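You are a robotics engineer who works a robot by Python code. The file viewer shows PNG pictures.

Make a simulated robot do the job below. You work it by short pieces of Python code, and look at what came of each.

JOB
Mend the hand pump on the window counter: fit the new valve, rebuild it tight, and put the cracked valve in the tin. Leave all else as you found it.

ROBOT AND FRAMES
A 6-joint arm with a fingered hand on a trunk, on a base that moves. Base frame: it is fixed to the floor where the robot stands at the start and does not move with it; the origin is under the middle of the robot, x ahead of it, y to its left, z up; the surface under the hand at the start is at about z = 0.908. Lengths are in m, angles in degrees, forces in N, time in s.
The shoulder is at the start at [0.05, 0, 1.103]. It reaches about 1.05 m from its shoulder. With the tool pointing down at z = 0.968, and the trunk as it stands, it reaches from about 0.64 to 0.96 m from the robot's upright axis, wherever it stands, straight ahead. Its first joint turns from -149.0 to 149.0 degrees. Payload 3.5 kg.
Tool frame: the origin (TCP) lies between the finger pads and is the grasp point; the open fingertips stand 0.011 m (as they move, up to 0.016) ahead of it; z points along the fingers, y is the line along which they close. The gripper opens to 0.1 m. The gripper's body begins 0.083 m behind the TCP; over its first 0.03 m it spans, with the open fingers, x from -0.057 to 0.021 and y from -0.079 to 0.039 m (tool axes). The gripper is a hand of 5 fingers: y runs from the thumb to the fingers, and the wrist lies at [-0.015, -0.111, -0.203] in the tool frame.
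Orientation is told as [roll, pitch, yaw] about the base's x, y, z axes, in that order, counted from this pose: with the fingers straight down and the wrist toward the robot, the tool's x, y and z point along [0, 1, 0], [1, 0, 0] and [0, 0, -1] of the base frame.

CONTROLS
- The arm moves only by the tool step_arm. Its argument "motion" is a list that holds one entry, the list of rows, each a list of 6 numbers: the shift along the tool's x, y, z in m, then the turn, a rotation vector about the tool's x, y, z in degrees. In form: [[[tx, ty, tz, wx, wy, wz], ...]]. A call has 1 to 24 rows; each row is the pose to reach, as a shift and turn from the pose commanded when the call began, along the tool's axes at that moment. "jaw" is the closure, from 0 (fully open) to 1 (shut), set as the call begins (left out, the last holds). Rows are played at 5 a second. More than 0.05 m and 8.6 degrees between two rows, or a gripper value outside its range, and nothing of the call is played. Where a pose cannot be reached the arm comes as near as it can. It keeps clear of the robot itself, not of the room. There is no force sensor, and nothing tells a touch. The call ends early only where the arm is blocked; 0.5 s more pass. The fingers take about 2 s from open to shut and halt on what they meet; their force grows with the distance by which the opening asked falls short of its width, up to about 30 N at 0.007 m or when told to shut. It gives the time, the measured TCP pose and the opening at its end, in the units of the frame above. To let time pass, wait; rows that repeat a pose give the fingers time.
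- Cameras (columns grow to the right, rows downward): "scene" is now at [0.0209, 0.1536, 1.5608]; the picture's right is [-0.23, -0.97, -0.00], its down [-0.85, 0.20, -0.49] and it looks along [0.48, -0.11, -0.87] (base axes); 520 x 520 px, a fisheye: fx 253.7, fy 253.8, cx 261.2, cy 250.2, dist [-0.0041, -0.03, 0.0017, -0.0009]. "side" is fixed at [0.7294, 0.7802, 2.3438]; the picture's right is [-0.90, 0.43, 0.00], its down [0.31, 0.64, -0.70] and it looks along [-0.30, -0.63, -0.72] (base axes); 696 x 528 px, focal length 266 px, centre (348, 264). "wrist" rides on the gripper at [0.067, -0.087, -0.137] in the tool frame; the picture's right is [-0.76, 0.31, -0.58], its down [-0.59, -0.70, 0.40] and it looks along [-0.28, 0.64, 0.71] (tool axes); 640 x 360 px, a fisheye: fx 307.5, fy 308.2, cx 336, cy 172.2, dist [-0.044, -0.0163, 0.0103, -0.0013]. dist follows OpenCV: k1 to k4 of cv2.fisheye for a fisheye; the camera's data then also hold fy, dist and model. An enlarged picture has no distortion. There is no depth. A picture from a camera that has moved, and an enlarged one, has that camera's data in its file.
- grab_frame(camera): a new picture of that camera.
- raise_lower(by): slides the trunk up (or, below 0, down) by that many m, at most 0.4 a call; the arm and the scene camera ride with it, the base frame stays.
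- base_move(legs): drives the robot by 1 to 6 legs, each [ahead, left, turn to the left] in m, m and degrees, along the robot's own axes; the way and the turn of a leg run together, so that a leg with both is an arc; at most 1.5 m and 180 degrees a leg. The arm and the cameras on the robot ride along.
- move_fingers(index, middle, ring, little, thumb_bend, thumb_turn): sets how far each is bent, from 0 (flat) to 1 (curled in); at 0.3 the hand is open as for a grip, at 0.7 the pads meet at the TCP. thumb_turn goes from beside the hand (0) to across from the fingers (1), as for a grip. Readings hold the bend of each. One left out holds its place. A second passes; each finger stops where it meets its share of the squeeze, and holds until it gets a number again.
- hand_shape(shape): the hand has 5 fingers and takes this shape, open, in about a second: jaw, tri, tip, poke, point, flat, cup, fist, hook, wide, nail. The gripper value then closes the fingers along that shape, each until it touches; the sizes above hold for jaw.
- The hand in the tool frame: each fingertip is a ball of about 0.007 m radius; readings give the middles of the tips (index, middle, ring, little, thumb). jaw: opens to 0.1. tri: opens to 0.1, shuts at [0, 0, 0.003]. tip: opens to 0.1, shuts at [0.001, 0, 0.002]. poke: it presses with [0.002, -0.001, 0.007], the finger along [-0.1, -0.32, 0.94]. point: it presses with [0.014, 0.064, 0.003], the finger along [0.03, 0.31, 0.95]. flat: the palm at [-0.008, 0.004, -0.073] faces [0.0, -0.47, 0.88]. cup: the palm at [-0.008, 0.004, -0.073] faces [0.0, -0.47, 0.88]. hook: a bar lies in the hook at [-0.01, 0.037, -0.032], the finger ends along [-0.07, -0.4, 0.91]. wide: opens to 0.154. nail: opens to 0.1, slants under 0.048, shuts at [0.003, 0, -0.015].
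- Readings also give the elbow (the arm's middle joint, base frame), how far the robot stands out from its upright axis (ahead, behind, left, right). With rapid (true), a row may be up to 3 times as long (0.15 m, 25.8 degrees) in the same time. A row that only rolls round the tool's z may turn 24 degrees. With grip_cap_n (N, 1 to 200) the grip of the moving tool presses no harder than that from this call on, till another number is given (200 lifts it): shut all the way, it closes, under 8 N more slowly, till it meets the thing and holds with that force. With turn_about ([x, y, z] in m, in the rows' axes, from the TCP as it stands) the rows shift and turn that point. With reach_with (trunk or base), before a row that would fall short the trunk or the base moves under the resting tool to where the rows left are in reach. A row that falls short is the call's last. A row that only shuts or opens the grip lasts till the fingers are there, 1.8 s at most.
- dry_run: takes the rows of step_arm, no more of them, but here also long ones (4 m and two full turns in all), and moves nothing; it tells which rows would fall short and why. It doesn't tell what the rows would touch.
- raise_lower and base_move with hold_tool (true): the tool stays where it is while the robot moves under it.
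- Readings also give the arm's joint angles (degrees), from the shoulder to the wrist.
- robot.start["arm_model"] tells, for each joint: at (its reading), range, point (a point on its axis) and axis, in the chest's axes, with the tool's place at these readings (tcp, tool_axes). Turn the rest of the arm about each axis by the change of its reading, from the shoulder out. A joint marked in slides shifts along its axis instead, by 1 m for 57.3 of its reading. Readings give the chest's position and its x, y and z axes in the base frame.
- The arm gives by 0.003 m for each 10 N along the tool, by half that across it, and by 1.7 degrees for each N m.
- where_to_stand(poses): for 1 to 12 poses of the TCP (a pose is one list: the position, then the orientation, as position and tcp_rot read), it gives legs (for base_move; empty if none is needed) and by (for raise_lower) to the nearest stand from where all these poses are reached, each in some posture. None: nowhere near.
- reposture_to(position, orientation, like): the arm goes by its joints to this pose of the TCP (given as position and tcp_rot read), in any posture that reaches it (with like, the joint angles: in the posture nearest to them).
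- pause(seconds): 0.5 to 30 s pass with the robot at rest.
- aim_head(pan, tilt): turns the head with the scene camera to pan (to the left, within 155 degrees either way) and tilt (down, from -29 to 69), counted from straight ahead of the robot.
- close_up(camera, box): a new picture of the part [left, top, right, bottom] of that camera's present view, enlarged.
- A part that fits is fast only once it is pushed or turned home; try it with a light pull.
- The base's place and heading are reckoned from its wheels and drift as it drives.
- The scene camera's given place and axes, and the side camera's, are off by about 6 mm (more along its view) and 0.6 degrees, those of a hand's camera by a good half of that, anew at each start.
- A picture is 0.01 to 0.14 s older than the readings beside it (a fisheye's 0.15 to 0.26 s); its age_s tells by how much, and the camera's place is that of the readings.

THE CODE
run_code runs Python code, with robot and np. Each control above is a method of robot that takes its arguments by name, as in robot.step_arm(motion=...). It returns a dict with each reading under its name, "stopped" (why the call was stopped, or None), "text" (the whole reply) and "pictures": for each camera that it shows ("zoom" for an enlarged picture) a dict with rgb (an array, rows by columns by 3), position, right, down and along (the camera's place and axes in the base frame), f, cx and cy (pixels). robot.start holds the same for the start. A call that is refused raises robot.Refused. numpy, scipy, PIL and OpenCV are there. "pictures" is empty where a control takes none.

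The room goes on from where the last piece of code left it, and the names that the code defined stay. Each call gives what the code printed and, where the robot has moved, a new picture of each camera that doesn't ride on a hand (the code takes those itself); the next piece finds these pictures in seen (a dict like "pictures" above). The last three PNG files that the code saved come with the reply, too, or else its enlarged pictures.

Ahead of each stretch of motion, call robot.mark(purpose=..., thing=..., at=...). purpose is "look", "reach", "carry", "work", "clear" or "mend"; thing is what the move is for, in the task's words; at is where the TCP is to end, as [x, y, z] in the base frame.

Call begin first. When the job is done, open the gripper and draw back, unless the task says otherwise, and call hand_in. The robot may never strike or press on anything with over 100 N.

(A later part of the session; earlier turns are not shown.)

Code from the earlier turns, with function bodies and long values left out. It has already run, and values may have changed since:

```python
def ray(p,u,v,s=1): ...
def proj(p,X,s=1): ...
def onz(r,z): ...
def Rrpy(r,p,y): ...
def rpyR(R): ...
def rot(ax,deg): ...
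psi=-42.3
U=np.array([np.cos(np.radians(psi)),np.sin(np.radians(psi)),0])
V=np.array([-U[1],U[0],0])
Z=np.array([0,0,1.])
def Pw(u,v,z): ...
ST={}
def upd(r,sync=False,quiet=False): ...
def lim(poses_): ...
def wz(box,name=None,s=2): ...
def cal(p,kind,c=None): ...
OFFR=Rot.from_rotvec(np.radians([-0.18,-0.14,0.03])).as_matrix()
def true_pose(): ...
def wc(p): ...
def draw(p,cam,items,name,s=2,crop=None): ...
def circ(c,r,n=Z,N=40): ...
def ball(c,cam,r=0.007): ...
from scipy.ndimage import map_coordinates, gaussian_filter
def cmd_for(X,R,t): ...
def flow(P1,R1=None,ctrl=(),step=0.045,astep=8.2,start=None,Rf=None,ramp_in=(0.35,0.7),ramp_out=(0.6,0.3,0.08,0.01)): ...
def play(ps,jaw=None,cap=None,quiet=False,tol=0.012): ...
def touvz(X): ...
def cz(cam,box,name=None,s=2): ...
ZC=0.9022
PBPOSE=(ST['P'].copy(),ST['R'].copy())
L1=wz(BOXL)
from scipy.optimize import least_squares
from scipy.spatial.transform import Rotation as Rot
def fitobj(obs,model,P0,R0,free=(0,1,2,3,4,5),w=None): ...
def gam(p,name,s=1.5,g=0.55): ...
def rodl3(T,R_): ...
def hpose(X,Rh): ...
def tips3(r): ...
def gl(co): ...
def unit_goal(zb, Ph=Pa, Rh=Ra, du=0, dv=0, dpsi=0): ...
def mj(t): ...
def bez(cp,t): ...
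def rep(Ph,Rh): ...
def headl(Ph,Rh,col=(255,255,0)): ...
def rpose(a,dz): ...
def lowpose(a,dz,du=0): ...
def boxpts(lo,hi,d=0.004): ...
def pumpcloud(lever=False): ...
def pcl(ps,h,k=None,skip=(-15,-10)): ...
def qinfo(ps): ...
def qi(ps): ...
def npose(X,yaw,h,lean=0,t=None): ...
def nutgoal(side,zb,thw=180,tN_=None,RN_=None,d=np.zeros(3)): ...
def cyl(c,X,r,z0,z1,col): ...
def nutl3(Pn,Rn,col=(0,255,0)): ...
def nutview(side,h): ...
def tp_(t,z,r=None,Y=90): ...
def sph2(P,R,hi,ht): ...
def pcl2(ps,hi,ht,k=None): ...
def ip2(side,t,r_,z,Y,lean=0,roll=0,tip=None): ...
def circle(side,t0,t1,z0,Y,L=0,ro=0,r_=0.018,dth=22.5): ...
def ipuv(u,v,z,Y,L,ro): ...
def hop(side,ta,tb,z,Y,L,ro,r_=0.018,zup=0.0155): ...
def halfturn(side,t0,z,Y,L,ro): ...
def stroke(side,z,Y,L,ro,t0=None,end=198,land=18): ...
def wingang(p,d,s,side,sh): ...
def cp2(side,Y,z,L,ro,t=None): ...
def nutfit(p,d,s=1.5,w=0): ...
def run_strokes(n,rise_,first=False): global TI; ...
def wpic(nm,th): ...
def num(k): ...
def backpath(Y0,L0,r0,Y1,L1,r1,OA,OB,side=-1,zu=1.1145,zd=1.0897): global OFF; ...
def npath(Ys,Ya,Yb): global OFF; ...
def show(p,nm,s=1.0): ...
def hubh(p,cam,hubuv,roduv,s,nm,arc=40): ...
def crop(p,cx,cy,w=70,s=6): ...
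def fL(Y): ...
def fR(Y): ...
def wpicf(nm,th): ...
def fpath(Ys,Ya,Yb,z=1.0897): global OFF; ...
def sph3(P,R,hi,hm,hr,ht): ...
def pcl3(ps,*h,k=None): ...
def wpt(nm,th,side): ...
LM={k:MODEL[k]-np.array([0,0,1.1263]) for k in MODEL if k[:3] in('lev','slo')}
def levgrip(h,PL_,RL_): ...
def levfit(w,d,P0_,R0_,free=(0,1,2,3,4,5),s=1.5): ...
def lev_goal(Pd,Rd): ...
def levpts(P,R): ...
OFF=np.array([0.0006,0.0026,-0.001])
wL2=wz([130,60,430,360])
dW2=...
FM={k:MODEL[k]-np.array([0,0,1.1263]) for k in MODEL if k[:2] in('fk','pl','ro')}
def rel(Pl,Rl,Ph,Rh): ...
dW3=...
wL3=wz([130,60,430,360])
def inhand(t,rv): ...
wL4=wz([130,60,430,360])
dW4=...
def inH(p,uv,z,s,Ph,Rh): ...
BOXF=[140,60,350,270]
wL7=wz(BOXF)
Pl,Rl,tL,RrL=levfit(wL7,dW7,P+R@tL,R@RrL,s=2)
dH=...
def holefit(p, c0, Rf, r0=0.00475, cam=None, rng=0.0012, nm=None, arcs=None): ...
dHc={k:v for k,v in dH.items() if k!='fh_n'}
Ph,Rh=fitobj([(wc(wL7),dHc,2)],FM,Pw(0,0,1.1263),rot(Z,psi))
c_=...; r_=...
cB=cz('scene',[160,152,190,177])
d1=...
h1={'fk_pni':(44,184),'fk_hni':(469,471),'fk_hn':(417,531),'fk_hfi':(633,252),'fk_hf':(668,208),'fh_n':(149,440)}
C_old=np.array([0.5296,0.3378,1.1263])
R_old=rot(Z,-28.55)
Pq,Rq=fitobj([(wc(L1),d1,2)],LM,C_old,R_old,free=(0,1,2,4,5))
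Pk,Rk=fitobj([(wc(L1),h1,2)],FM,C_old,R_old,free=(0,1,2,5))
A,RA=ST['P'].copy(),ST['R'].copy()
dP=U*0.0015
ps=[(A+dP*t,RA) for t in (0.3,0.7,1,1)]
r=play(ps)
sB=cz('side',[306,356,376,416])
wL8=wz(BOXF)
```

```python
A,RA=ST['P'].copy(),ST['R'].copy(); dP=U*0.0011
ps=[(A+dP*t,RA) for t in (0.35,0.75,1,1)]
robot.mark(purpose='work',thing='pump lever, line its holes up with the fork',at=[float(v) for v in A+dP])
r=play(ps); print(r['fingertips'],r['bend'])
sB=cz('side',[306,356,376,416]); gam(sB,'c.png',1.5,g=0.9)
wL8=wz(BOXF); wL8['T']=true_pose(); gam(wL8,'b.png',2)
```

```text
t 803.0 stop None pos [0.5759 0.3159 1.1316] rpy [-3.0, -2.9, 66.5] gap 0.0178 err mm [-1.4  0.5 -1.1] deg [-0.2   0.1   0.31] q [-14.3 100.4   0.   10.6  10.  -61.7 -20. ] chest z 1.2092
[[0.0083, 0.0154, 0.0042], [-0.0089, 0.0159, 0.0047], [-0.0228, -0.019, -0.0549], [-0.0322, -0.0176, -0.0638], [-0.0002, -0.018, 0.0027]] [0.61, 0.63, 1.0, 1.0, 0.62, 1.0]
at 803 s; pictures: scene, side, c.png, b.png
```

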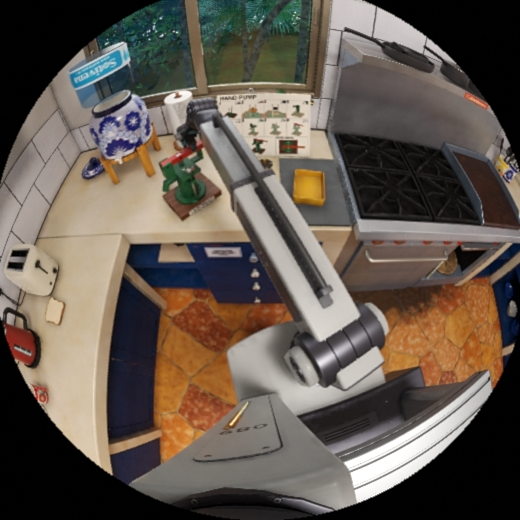

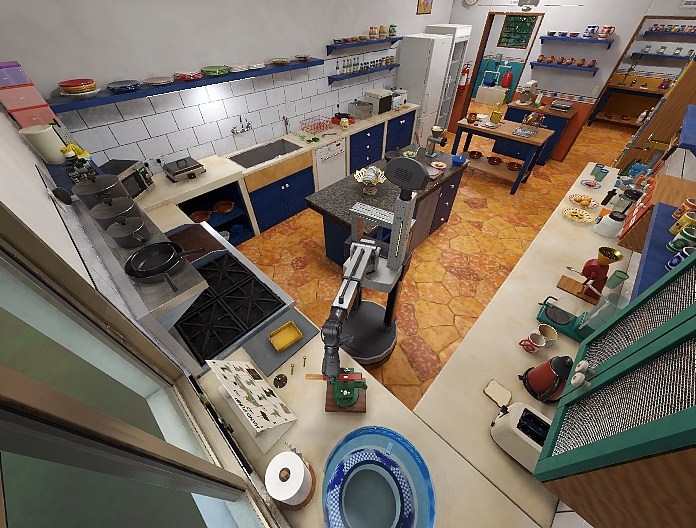

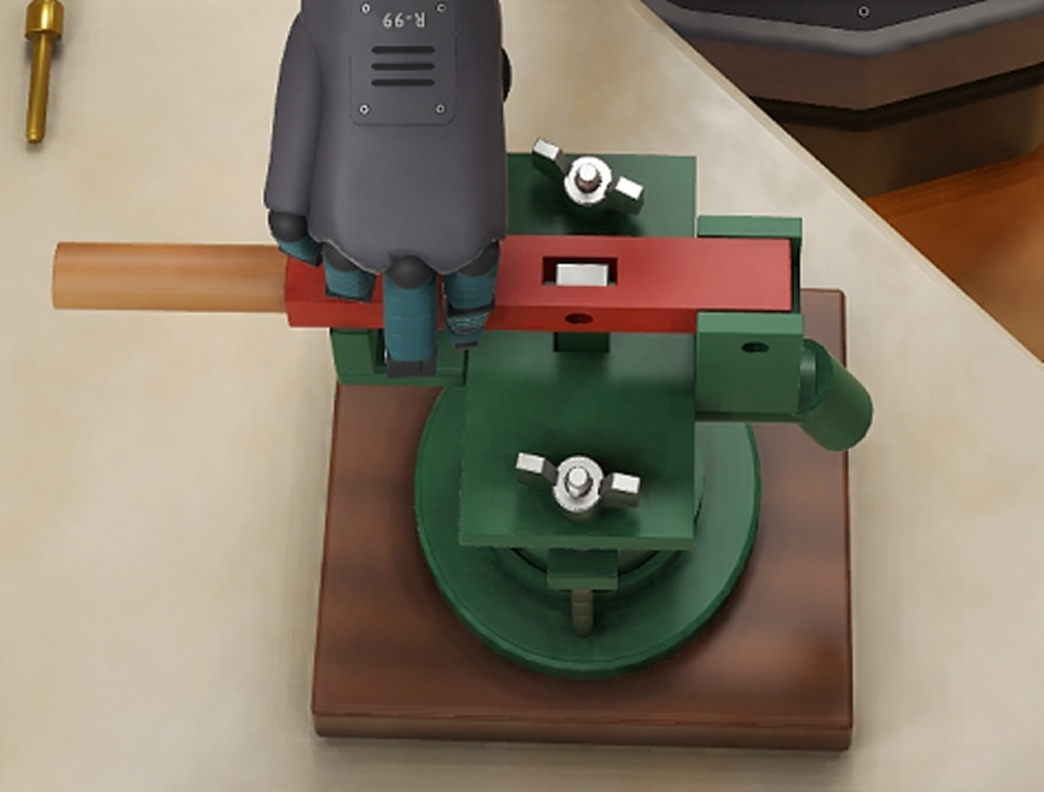

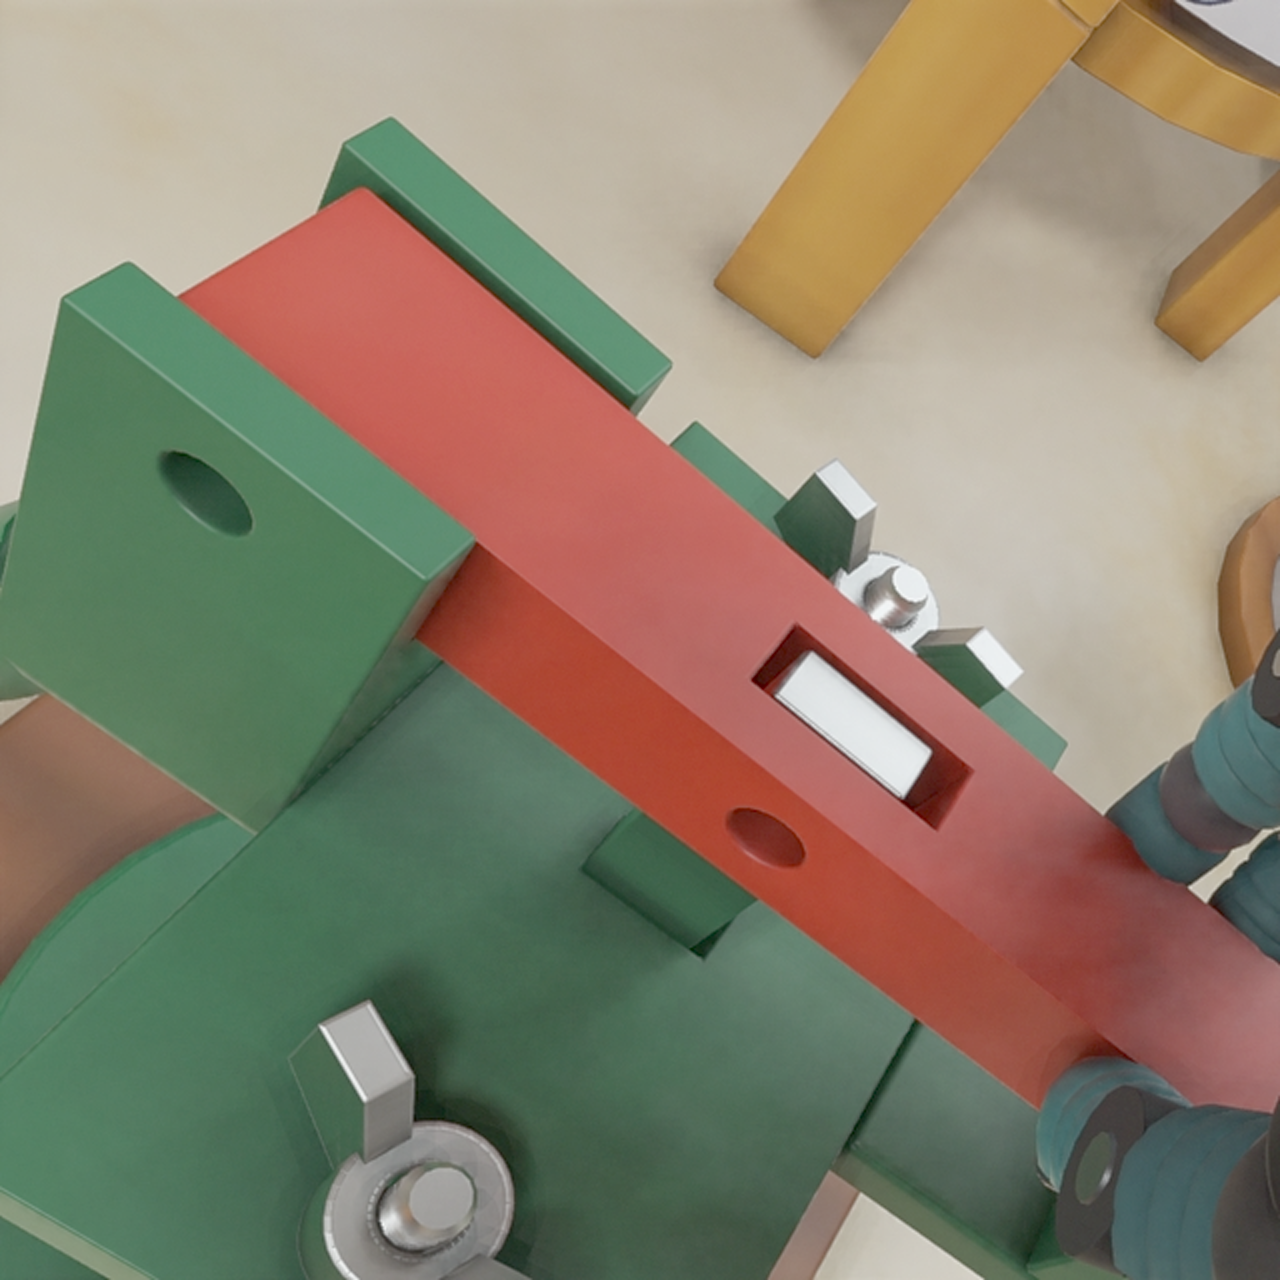

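```python
cP_=cal(sP,'side')
for nm,h_,t_ in (('B',(686,212),(668,430)),('A',(395,402),(373,628))):
    H=onz(ray(cP_,*h_,1.5),ZC+0.0076); T_=onz(ray(cP_,*t_,1.5),ZC+0.0038); d=T_-H
    print(nm,H,T_,np.linalg.norm(d),np.degrees(np.arctan2(d[1],d[0])))
    globals()['PIN'+nm]=(H,np.degrees(np.arctan2(d[1],d[0])))
def pinlines(S,a,col=(255,255,0),L=0.0437):
    # S shoulder centre, a unit axis toward the tip
    return [(circ(S,0.0076,a),col),(circ(S-a*0.0136,0.0076,a),col),(circ(S,0.00375,a),col),(circ(S+a*(L-0.0012),0.00375,a),col),(np.array([S-a*0.0136,S+a*L]),col)]
def pinax(az,el): return np.array([np.cos(np.radians(az))*np.cos(np.radians(el)),np.sin(np.radians(az))*np.cos(np.radians(el)),np.sin(np.radians(el))])
TP=np.array([0.0058,0.002,0.003])
def pingrip(H,az,h=0.0,lean=20):
    return cmd_for(H+Z*h,Rrpy(0,0,az-90)@rot([0,1,0],lean),TP)
A,RA=ST['P'].copy(),ST['R'].copy(); OFF_L=OFF.copy()
OFF=np.array([0.0008,0.003,-0.0003])
gH=pingrip(*PINB,h=0.032)
up=[(A,RA),(A,RA),(A+Z*0.004,RA),(A+Z*0.014,RA),(A+Z*0.028,RA)]
ps=up+flow(gH[0],gH[1],ctrl=[A+Z*0.07-V*0.02,np.r_[gH[0][:2]+[-0.02,0.03],1.17],gH[0]+Z*0.09],start=up[-1],ramp_in=(0.6,),step=0.042)
PCl=pumpcloud(True); from scipy.spatial import cKDTree
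print(type(PCl)); PCLk=PCl if hasattr(PCl,'query') else cKDTree(PCl)
print(len(ps),lim(ps),[pcl3([p_],0.03,0.03,0.0,0.03,k=PCLk)[0] for p_ in ps[4:]])
```

```text
B [0.6591 0.0595 0.9098] [0.6796 0.1056 0.906 ] 0.05060216837433859 66.03153426517135
A [0.7342 0.0741 0.9098] [0.754  0.1203 0.906 ] 0.0503721474806953 66.77745379526392
<class 'numpy.ndarray'>
20 ([], array([-14.2,  81.1,   0. ,   1.8, -30.6, -63.7, -19.9]), array([ -0.6, 104.6,   0. ,  10.9,  10. , -49.3,  80.9])) [17, 25, 30, 31, 40, 59, 84, 112, 141, 162, 151, 142, 138, 136, 136, 136]
at 803 s; pictures: none, as the robot has not moved
```

```python
robot.mark(purpose='clear',thing='pump lever',at=[float(v) for v in up[-1][0]])
r=play(ps[:6],jaw=0.62,quiet=True)
robot.mark(purpose='reach',thing='pivot pin',at=[float(v) for v in gH[0]])
r=play(ps[6:])
r=upd(robot.move_fingers(index=0.575,middle=0.92,ring=0.95,little=0.96,thumb_bend=0.595,thumb_turn=0.955),quiet=True); print(r['fingertips'],r['bend'])
BOXQ=[205,165,365,325]
wP=wz(BOXQ); wP['T']=true_pose(); P,R=true_pose(); c=wc(wP)
a_=pinax(PINB[1],-4.4)
draw(wP,c,pinlines(PINB[0]+a_*0.0068,a_)+[(ball(P+R@t,c),(255,0,255)) for t in wP['tips'][[0,4]]],'a.png',1.5)
sB=cz('side',[306,356,376,416]); gam(sB,'c.png',1.5,g=0.9)
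cB=cz('scene',[160,152,190,177]); gam(cB,'b.png',1.5,g=0.6)
```

```text
t 808.7 stop None pos [0.6547 0.0523 0.9418] rpy [20.0, -0.1, -23.4] gap 0.0389 err mm [ 0.9  0.9 -1.1] deg [-0.04 -0.09  0.57] q [ -2.   81.    0.    2.6 -30.5 -49.6  80.4] chest z 1.2092
[[0.006, 0.0236, 0.0035], [-0.01, -0.0167, -0.0246], [-0.0232, -0.0227, -0.0397], [-0.032, -0.0201, -0.0475], [0.0056, -0.0224, 0.0029]] [0.57, 0.89, 0.94, 0.97, 0.58, 0.98]
at 810 s; pictures: scene, side, a.png, c.png, b.png
```

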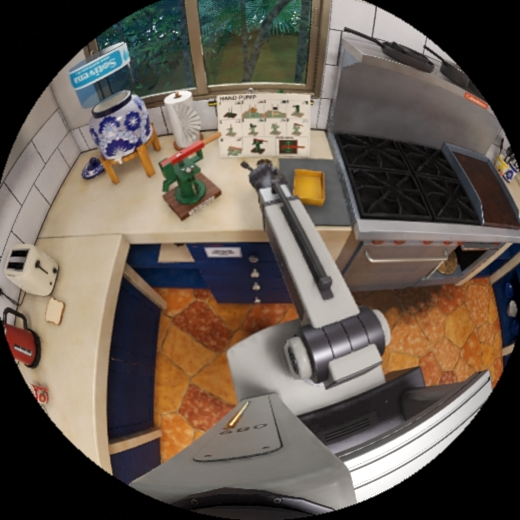

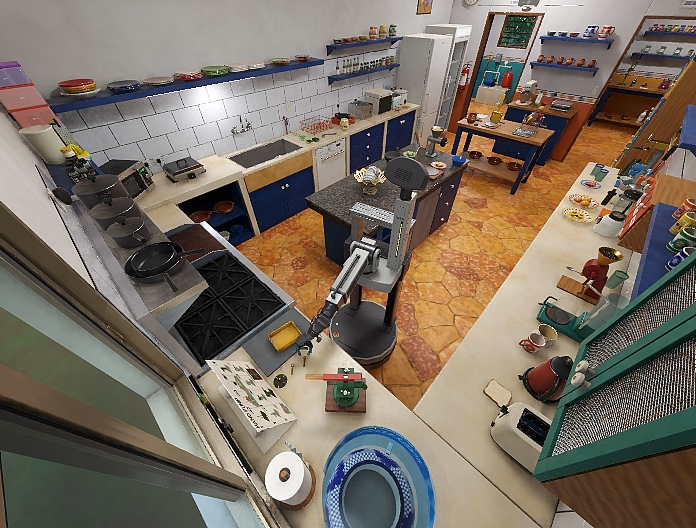

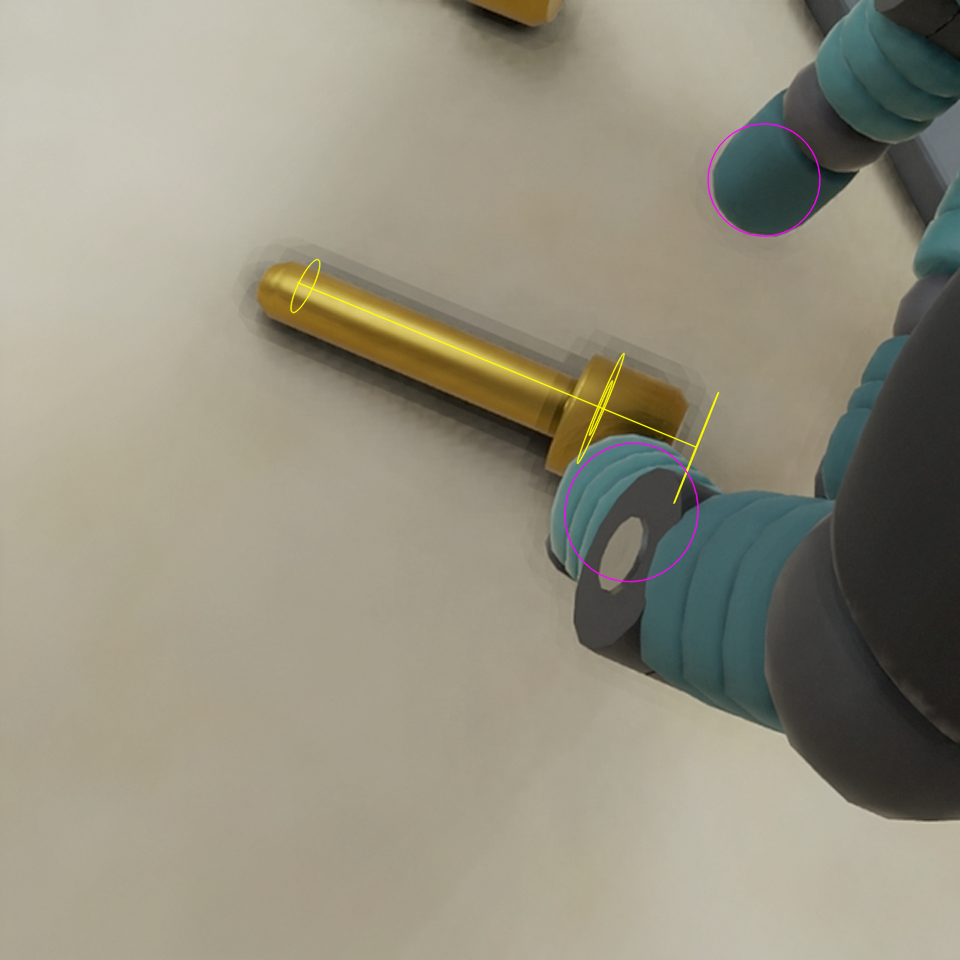

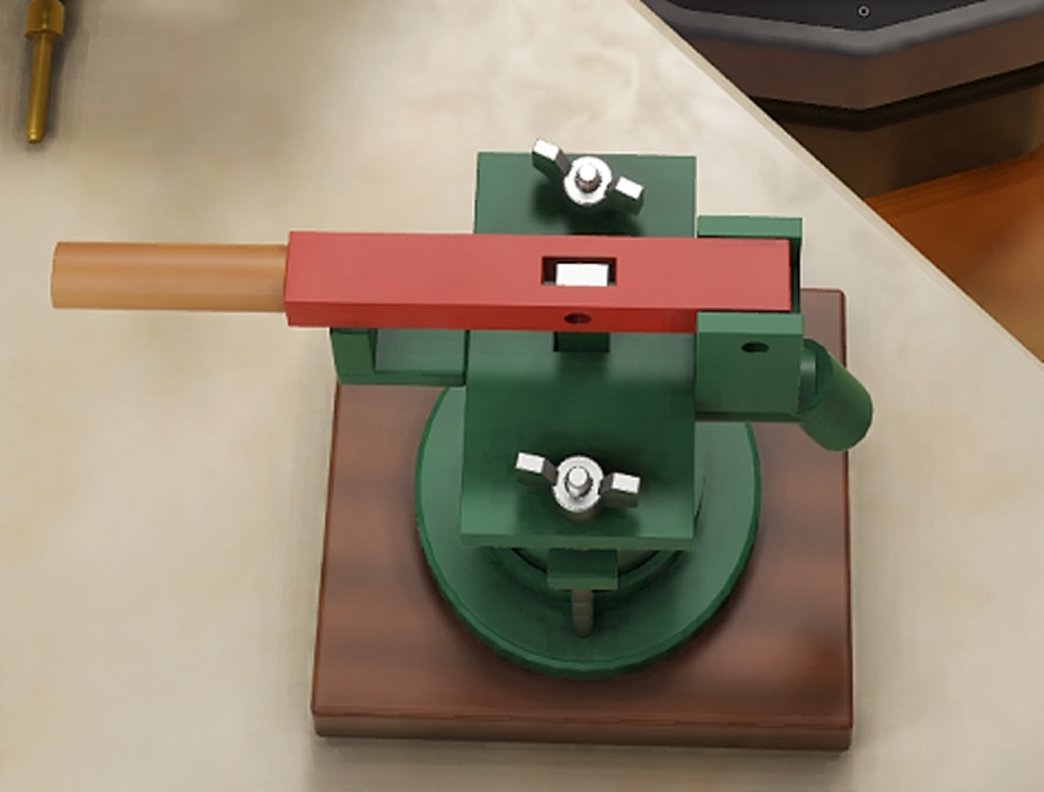

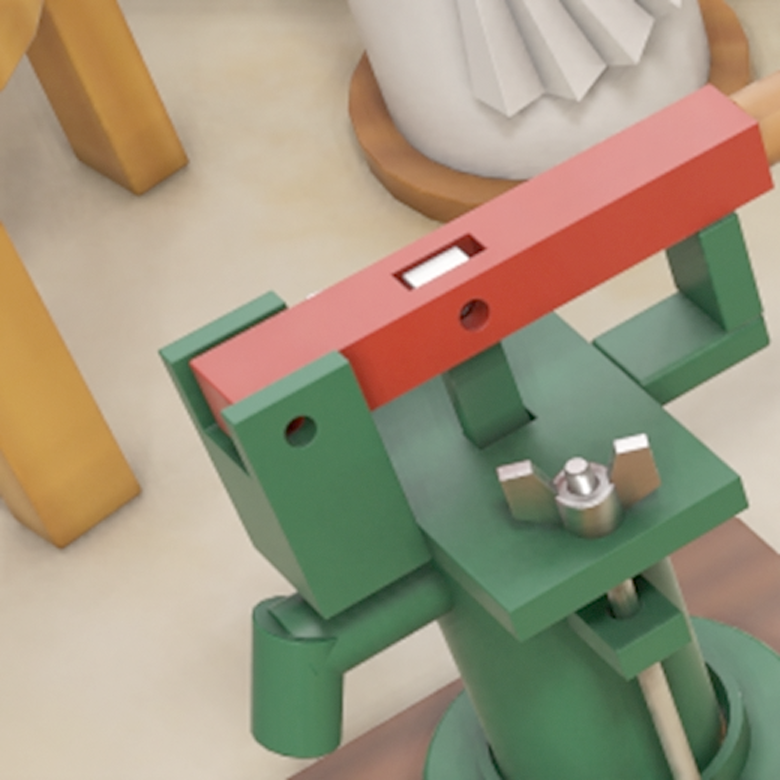

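```python
def raydist(r_,S,a):
    o,d=r_; n=np.cross(d,a); n/=np.linalg.norm(n); s=np.linalg.lstsq(np.array([d,-a]).T,S-o,rcond=None)[0][1]
    return (o-S)@n,s
def pinres(obs,S,a,L=0.0437):
    res=[]
    for cam,d,s,w in obs:
        for uv in d.get('shaft',[]): res.append((abs(raydist(ray(cam,*uv,s),S,a)[0])-0.00375)*w)
        for uv in d.get('head',[]): res.append((abs(raydist(ray(cam,*uv,s),S,a)[0])-0.0076)*w)
        for k,X in (('tip',S+a*L),('sho',S),('end',S-a*0.0136)):
            if k in d:
                o,dd=ray(cam,*d[k],s); res+=list(np.cross(dd,X-o)*w*0.7)
    return np.array(res)*1000
def pinfit(obs,S0,az0,el0,free=(0,1,2,3,4),prior=None):
    free=list(free)
    def pose(x):
        y=np.zeros(5); y[free]=x; return S0+y[:3]/1000,az0+y[3],el0+y[4]
    def f(x):
        S,az,el=pose(x); r_=pinres(obs,S,pinax(az,el))
        return np.r_[r_,prior(S,pinax(az,el))] if prior else r_
    so=least_squares(f,np.zeros(len(free))); S,az,el=pose(so.x); print('pin rms mm',np.sqrt((so.fun**2).mean()).round(2),'S',S.round(4),'az %.1f el %.1f'%(az,el)); return S,az,el
dP_={'shaft':[(300,265),(570,379),(275,321),(550,437)],'head':[(598,354),(678,389),(546,467)],'tip':(262,286),'sho':(569,412)}
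S_,az_,el_=pinfit([(c,dP_,1.5,1)],PINB[0]+a_*0.0068-Z*0.0000,PINB[1],-5.0,free=(0,1,3))
S2,az2,el2=pinfit([(c,dP_,1.5,1)],S_,az_,el_,free=(0,1,2,3))
draw(wP,c,pinlines(S_,pinax(az_,el_)),'a.png',1.5)
```

```text
pin rms mm 0.18 S [0.6614 0.0699 0.9093] az 65.8 el -5.0
pin rms mm 0.15 S [0.6601 0.0701 0.912 ] az 65.7 el -5.0
at 810 s; pictures: a.png
```

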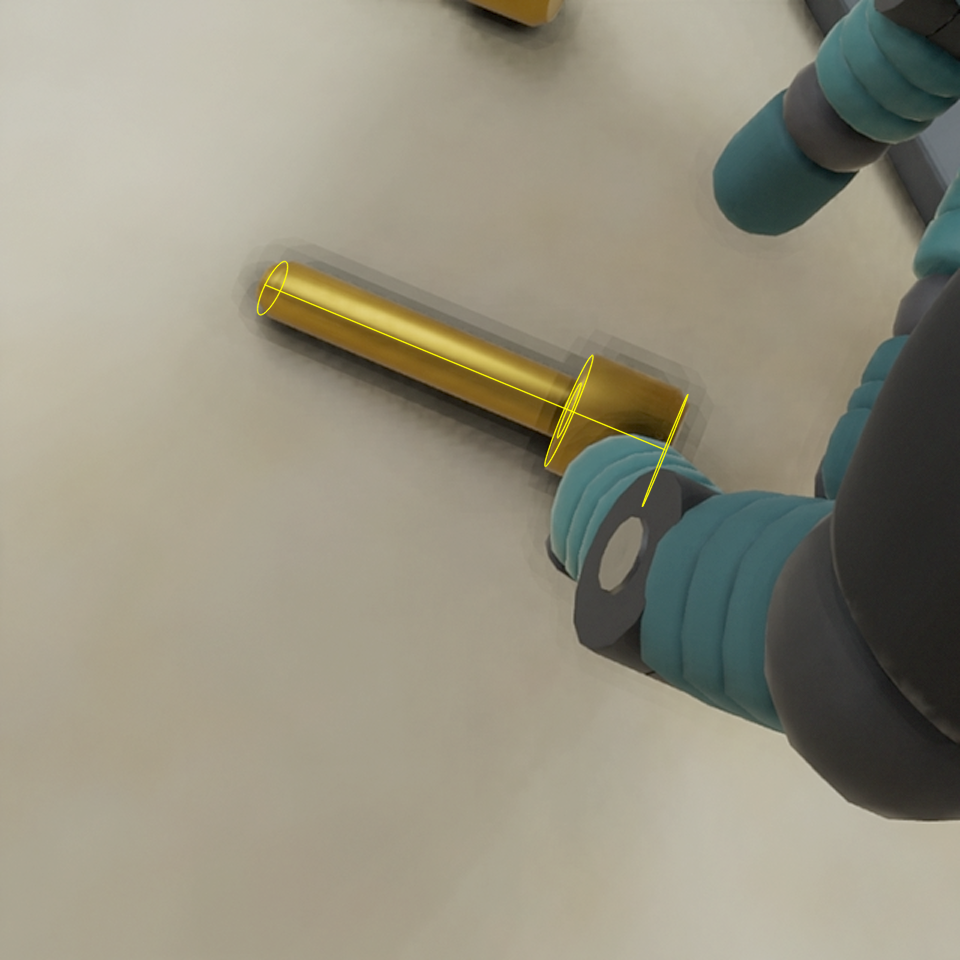

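```python
TP=np.array([0.0058,0.0008,0.003])
a_=pinax(az_,el_); HB=S_-a_*0.0076+Z*0.0004
g=pingrip(HB,az_,h=0.0006); print(g[0],PBPOSE[0])
robot.mark(purpose='reach',thing='pivot pin',at=[float(v) for v in g[0]])
r=play(flow(*g,ctrl=[g[0]+Z*0.015],step=0.011)); print(r['fingertips'])
wP1=wz(BOXQ); wP1['T']=true_pose(); P,R=true_pose(); c=wc(wP1)
draw(wP1,c,pinlines(S_,a_)+[(ball(P+R@t,c),(255,0,255)) for t in wP1['tips'][[0,4]]],'a.png',1.5)
```

```text
[0.6541 0.0544 0.9121] [0.6549 0.0513 0.9111]
t 811.5 stop None pos [0.6545 0.0538 0.9112] rpy [20.0, -0.2, -23.9] gap 0.0315 err mm [ 0.4 -0.6 -0.9] deg [-0.08 -0.18  0.31] q [ -2.5  77.7   0.    3.1 -32.6 -47.3  83.8] chest z 1.2092
[[0.006, 0.0236, 0.0035], [-0.0096, -0.0174, -0.0293], [-0.0235, -0.0217, -0.0387], [-0.032, -0.0201, -0.0475], [0.0056, -0.0224, 0.0029]]
at 812 s; pictures: scene, side, a.png
```

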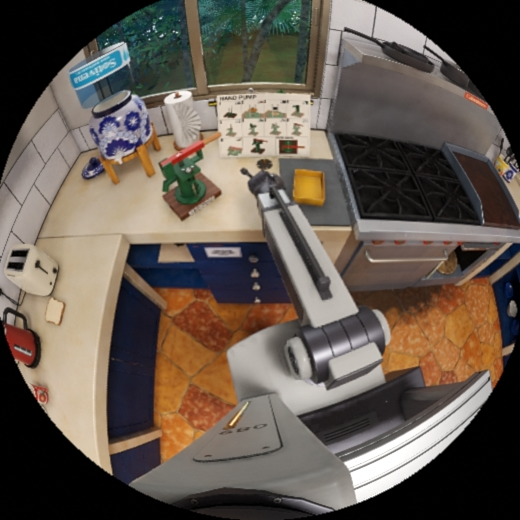

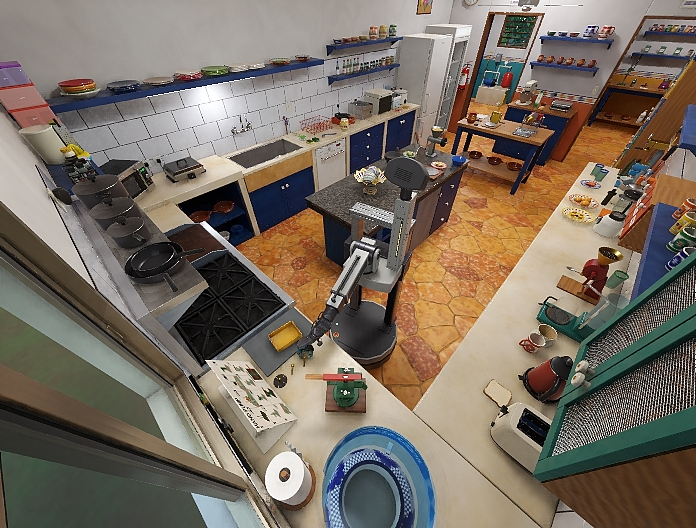

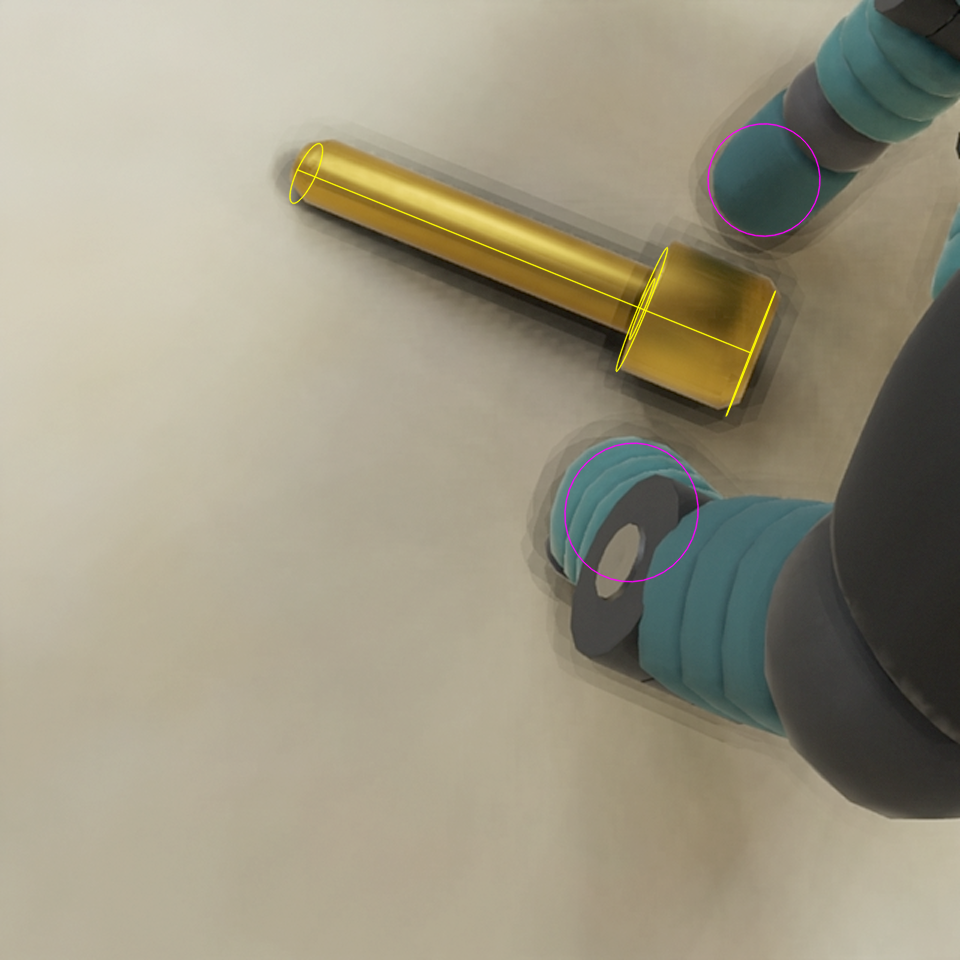

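```python
r=upd(robot.move_fingers(index=0.655,thumb_bend=0.688,thumb_turn=0.955)); print(r['fingertips'],r['bend'])
wP2=wz(BOXQ); wP2['T']=true_pose(); P,R=true_pose(); c=wc(wP2)
draw(wP2,c,pinlines(S_,a_)+[(ball(P+R@t,c),(255,0,255)) for t in wP2['tips'][[0,4]]],'a.png',1.5)
```

```text
t 812.8 stop None pos [0.6546 0.0537 0.9111] rpy [20.0, -0.2, -23.9] gap 0.0107 err mm [ 0.5 -0.7 -1. ] deg [-0.08 -0.18  0.31] q [ -2.5  77.7   0.    3.1 -32.6 -47.3  83.8] chest z 1.2092
[[0.0067, 0.0126, 0.0032], [-0.0098, -0.0194, -0.0297], [-0.0235, -0.0217, -0.0387], [-0.032, -0.0201, -0.0475], [0.005, -0.0132, 0.002]] [0.66, 0.92, 0.94, 0.97, 0.64, 0.99]
at 813 s; pictures: scene, side, a.png
```

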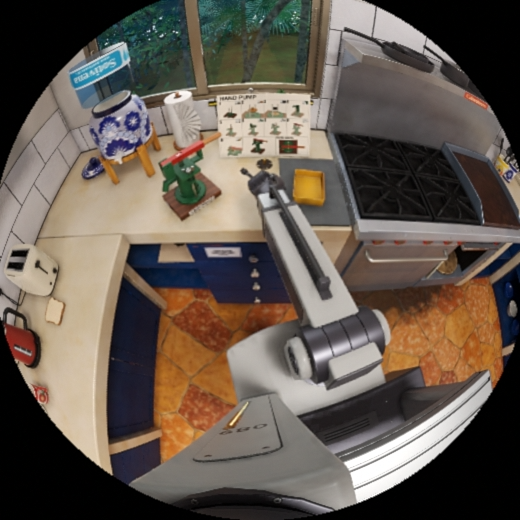

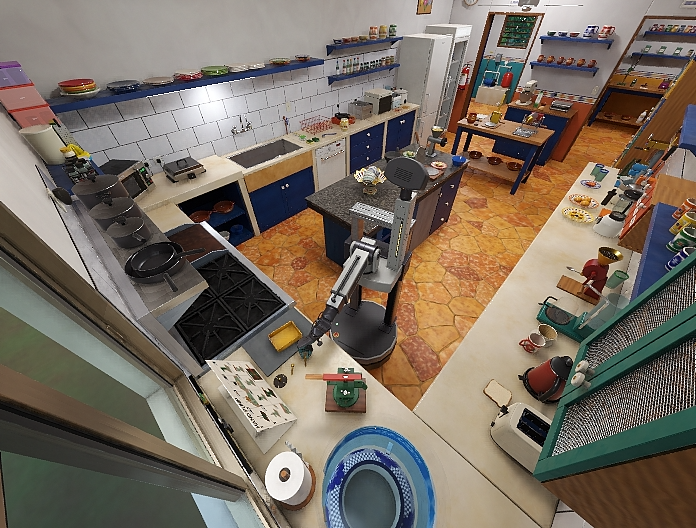

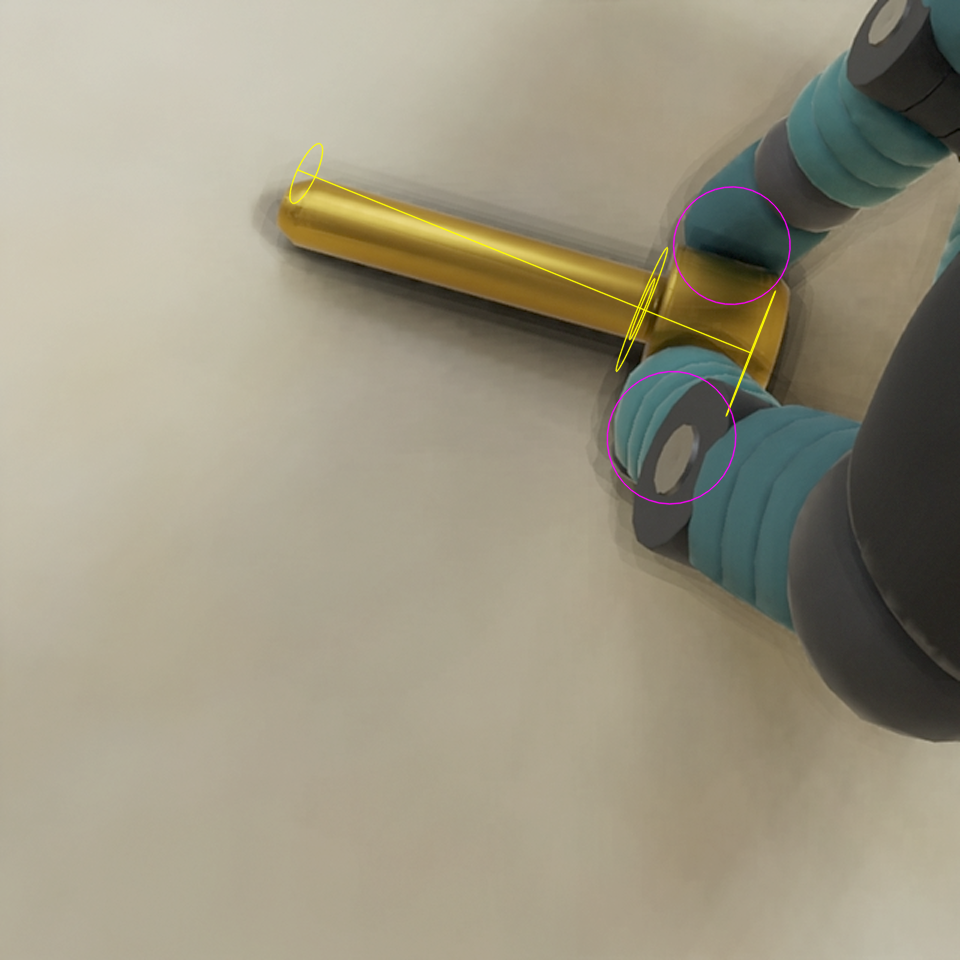

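```python
dP_={'shaft':[(310,181),(650,270),(297,246),(635,341)],'tip':(281,209),'sho':(664,309),'head':[(686,245),(645,352)]}
dP_['head']=[(686,245)]
S_,az_,el_=pinfit([(c,dP_,1.5,1)],S_,az_+7,el_,free=(0,1,3,4))
draw(wP2,c,pinlines(S_,pinax(az_,el_)),'b.png',1.5)
def pin_in_hand(S,a,T):
    P,R=T; s=R.T@(S-P); ax=R.T@a; print('shoulder in tool',(s*1000).round(1),'axis',ax.round(3),'lean %.1f yaw %.1f'%(np.degrees(np.arctan2(ax[2],ax[0])),np.degrees(np.arcsin(ax[1])))); return s,ax
sT,aT=pin_in_hand(S_,pinax(az_,el_),wP2['T'])
def pin_goal(tip,a,Rref=None,roll=0):
    # hand pose that puts the pin's tip at 'tip' with axis a, the hand's y level (plus roll about the pin)
    y=np.cross(a,Z); y/=np.linalg.norm(y); y=Rot.from_rotvec(a*np.radians(roll)).apply(y)
    yt=np.array([0,1.,0]); yt=yt-aT*(yt@aT); yt/=np.linalg.norm(yt)
    R=np.array([a,y,np.cross(a,y)]).T@np.array([aT,yt,np.cross(aT,yt)])
    return (tip-R@(sT+aT*0.0437)-OFF,OFFR.T@R)
A,RA=ST['P'].copy(),ST['R'].copy()
OFF=np.array([0.0015,0.0015,-0.0005])
HF=Pw(-0.0595,-0.0198,1.1260)
gH=pin_goal(HF-V*0.016,V); print(rpyR(gH[1]),touvz(gH[0]))
ps=flow(*gH,ctrl=[A+Z*0.10,A+Z*0.26-U*0.05,gH[0]-V*0.08+Z*0.02],step=0.038,ramp_in=(0.15,0.4,0.7),ramp_out=(0.7,0.45,0.25,0.1,0.02))
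def pinpts(P,R): return np.array([P+OFF+R@(sT+aT*t) for t in np.arange(-0.0136,0.044,0.004)])
print(len(ps),lim(ps),[min(pcl2([p_],0.013,0.013,k=PCLk)[0],round(PCLk.query(pinpts(*p_))[0].min()*1000-4)) for p_ in ps])
```

```text
pin rms mm 0.23 S [0.6614 0.0676 0.9093] az 79.1 el 4.8
shoulder in tool [10.4  1.8  6.4] axis [ 0.941 -0.228  0.251] lean 15.0 yaw -13.2
[ 15.0053   0.223  -40.1311] [[-0.0646 -0.0925  1.13  ]]
18 ([], array([-36.5,  78.5,   0. ,   2.2, -39.9, -99.3,  82.8]), array([ -2.4, 102.5,   0. ,   9.2, -31.4, -48.3, 109.4])) [134, 132, 131, 133, 137, 138, 126, 111, 89, 73, 67, 62, 55, 40, 26, 18, 14, 14]
at 813 s; pictures: b.png
```

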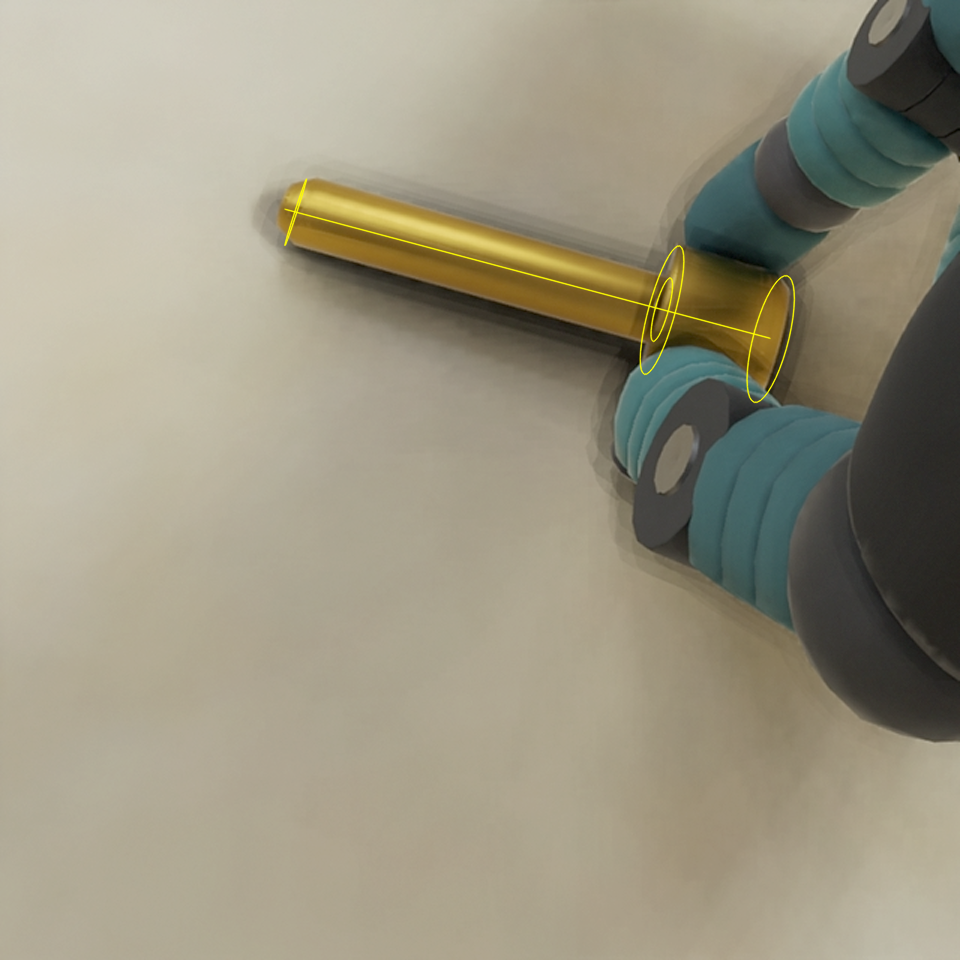

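```python
sQ=cz('side',[292,344,320,372]); cq=cal(sQ,'side')
draw(sQ,cq,pinlines(S_-np.array([0,0.004,0]),pinax(az_,el_)),'a.png',1.5)
gam(sQ,'b.png',1.5,g=0.8)
```

```text
at 813 s; pictures: a.png, b.png
```

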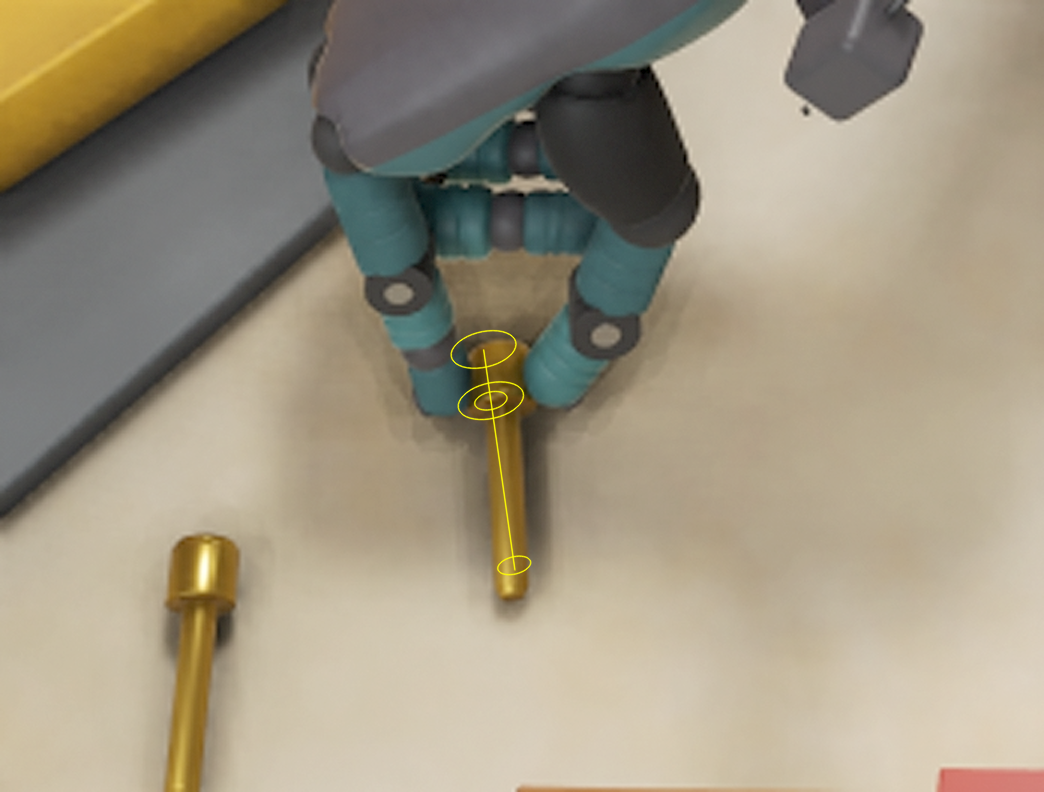

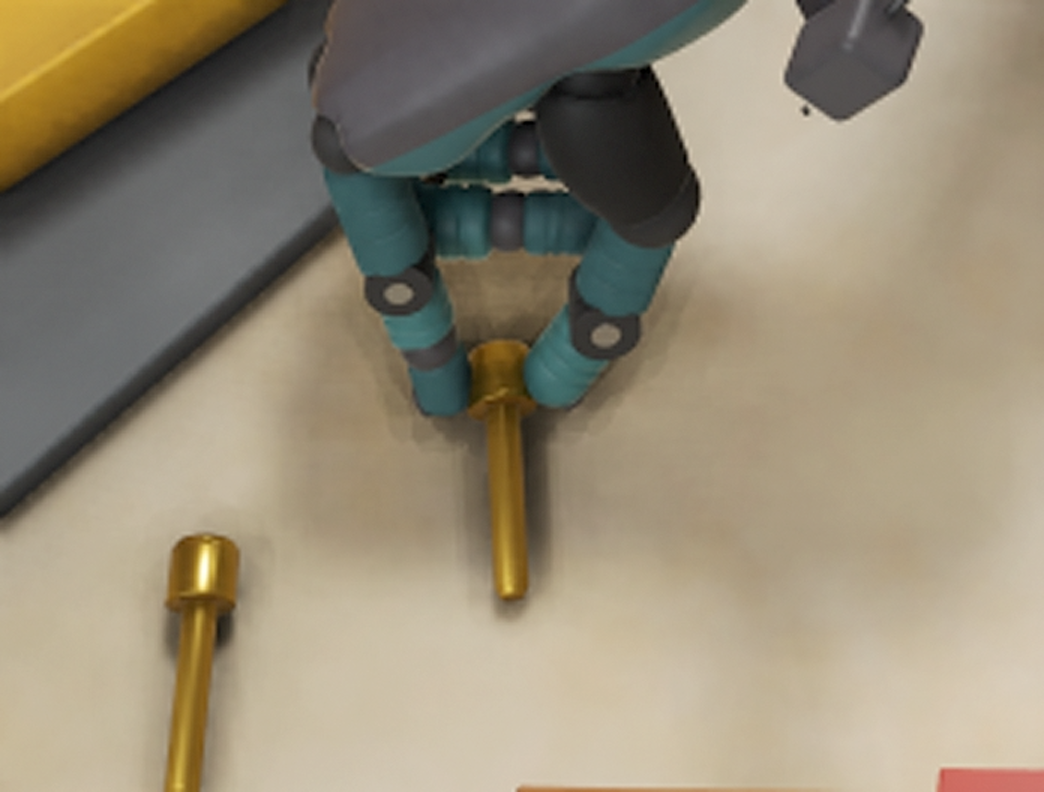

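```python
def shiftcam(cam,d):
    q=dict(cam); q['position']=np.array(cam['position'])+d; return q
print({k:(type(v),np.shape(v)) for k,v in cq.items()})
dQ={'shaft':[(487,425),(521,425),(495,580),(528,580)],'tip':(511,590),'sho':(502,404)}
def pinfit2(obsW,obsS,S0,az0,el0,fixz=None,w2=0.5):
    def f(x):
        S=S0+x[:3]/1000; a=pinax(az0+x[3],el0+x[4]); d=np.r_[x[5:7],0]/1000
        r_=[pinres([obsW],S,a),pinres([(obsS[0],obsS[1],obsS[2],w2)],S+d,a),x[5:7]*0.02]
        if fixz is not None: r_.append([(S[2]-fixz)*1000])
        return np.concatenate(r_)
    so=least_squares(f,np.zeros(7)); x=so.x; print('rms',np.sqrt((so.fun**2).mean()).round(2),'S',(S0+x[:3]/1000).round(4),'az %.1f el %.1f'%(az0+x[3],el0+x[4]),'side shift',x[5:7].round(1))
    return S0+x[:3]/1000,az0+x[3],el0+x[4]
S_,az_,el_=pinfit2((c,dP_,1.5,1),(cq,dQ,1.5),S_,74,-4,fixz=0.9098)
sT,aT=pin_in_hand(S_,pinax(az_,el_),wP2['T'])
draw(wP2,c,pinlines(S_,pinax(az_,el_)),'b.png',1.5)
```

```text
{'position': (<class 'numpy.ndarray'>, (3,)), 'right': (<class 'numpy.ndarray'>, (3,)), 'down': (<class 'numpy.ndarray'>, (3,)), 'along': (<class 'numpy.ndarray'>, (3,)), 'f': (<class 'float'>, ()), 'cx': (<class 'float'>, ()), 'cy': (<class 'float'>, ()), 'age_s': (<class 'float'>, ()), 'rgb': (<class 'numpy.ndarray'>, (528, 696, 3))}
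rms 0.2 S [0.6611 0.0681 0.9099] az 74.3 el -3.6 side shift [-1.6 -2.2]
shoulder in tool [10.9  1.3  5.9] axis [ 0.907 -0.148  0.394] lean 23.5 yaw -8.5
at 813 s; pictures: b.png
```

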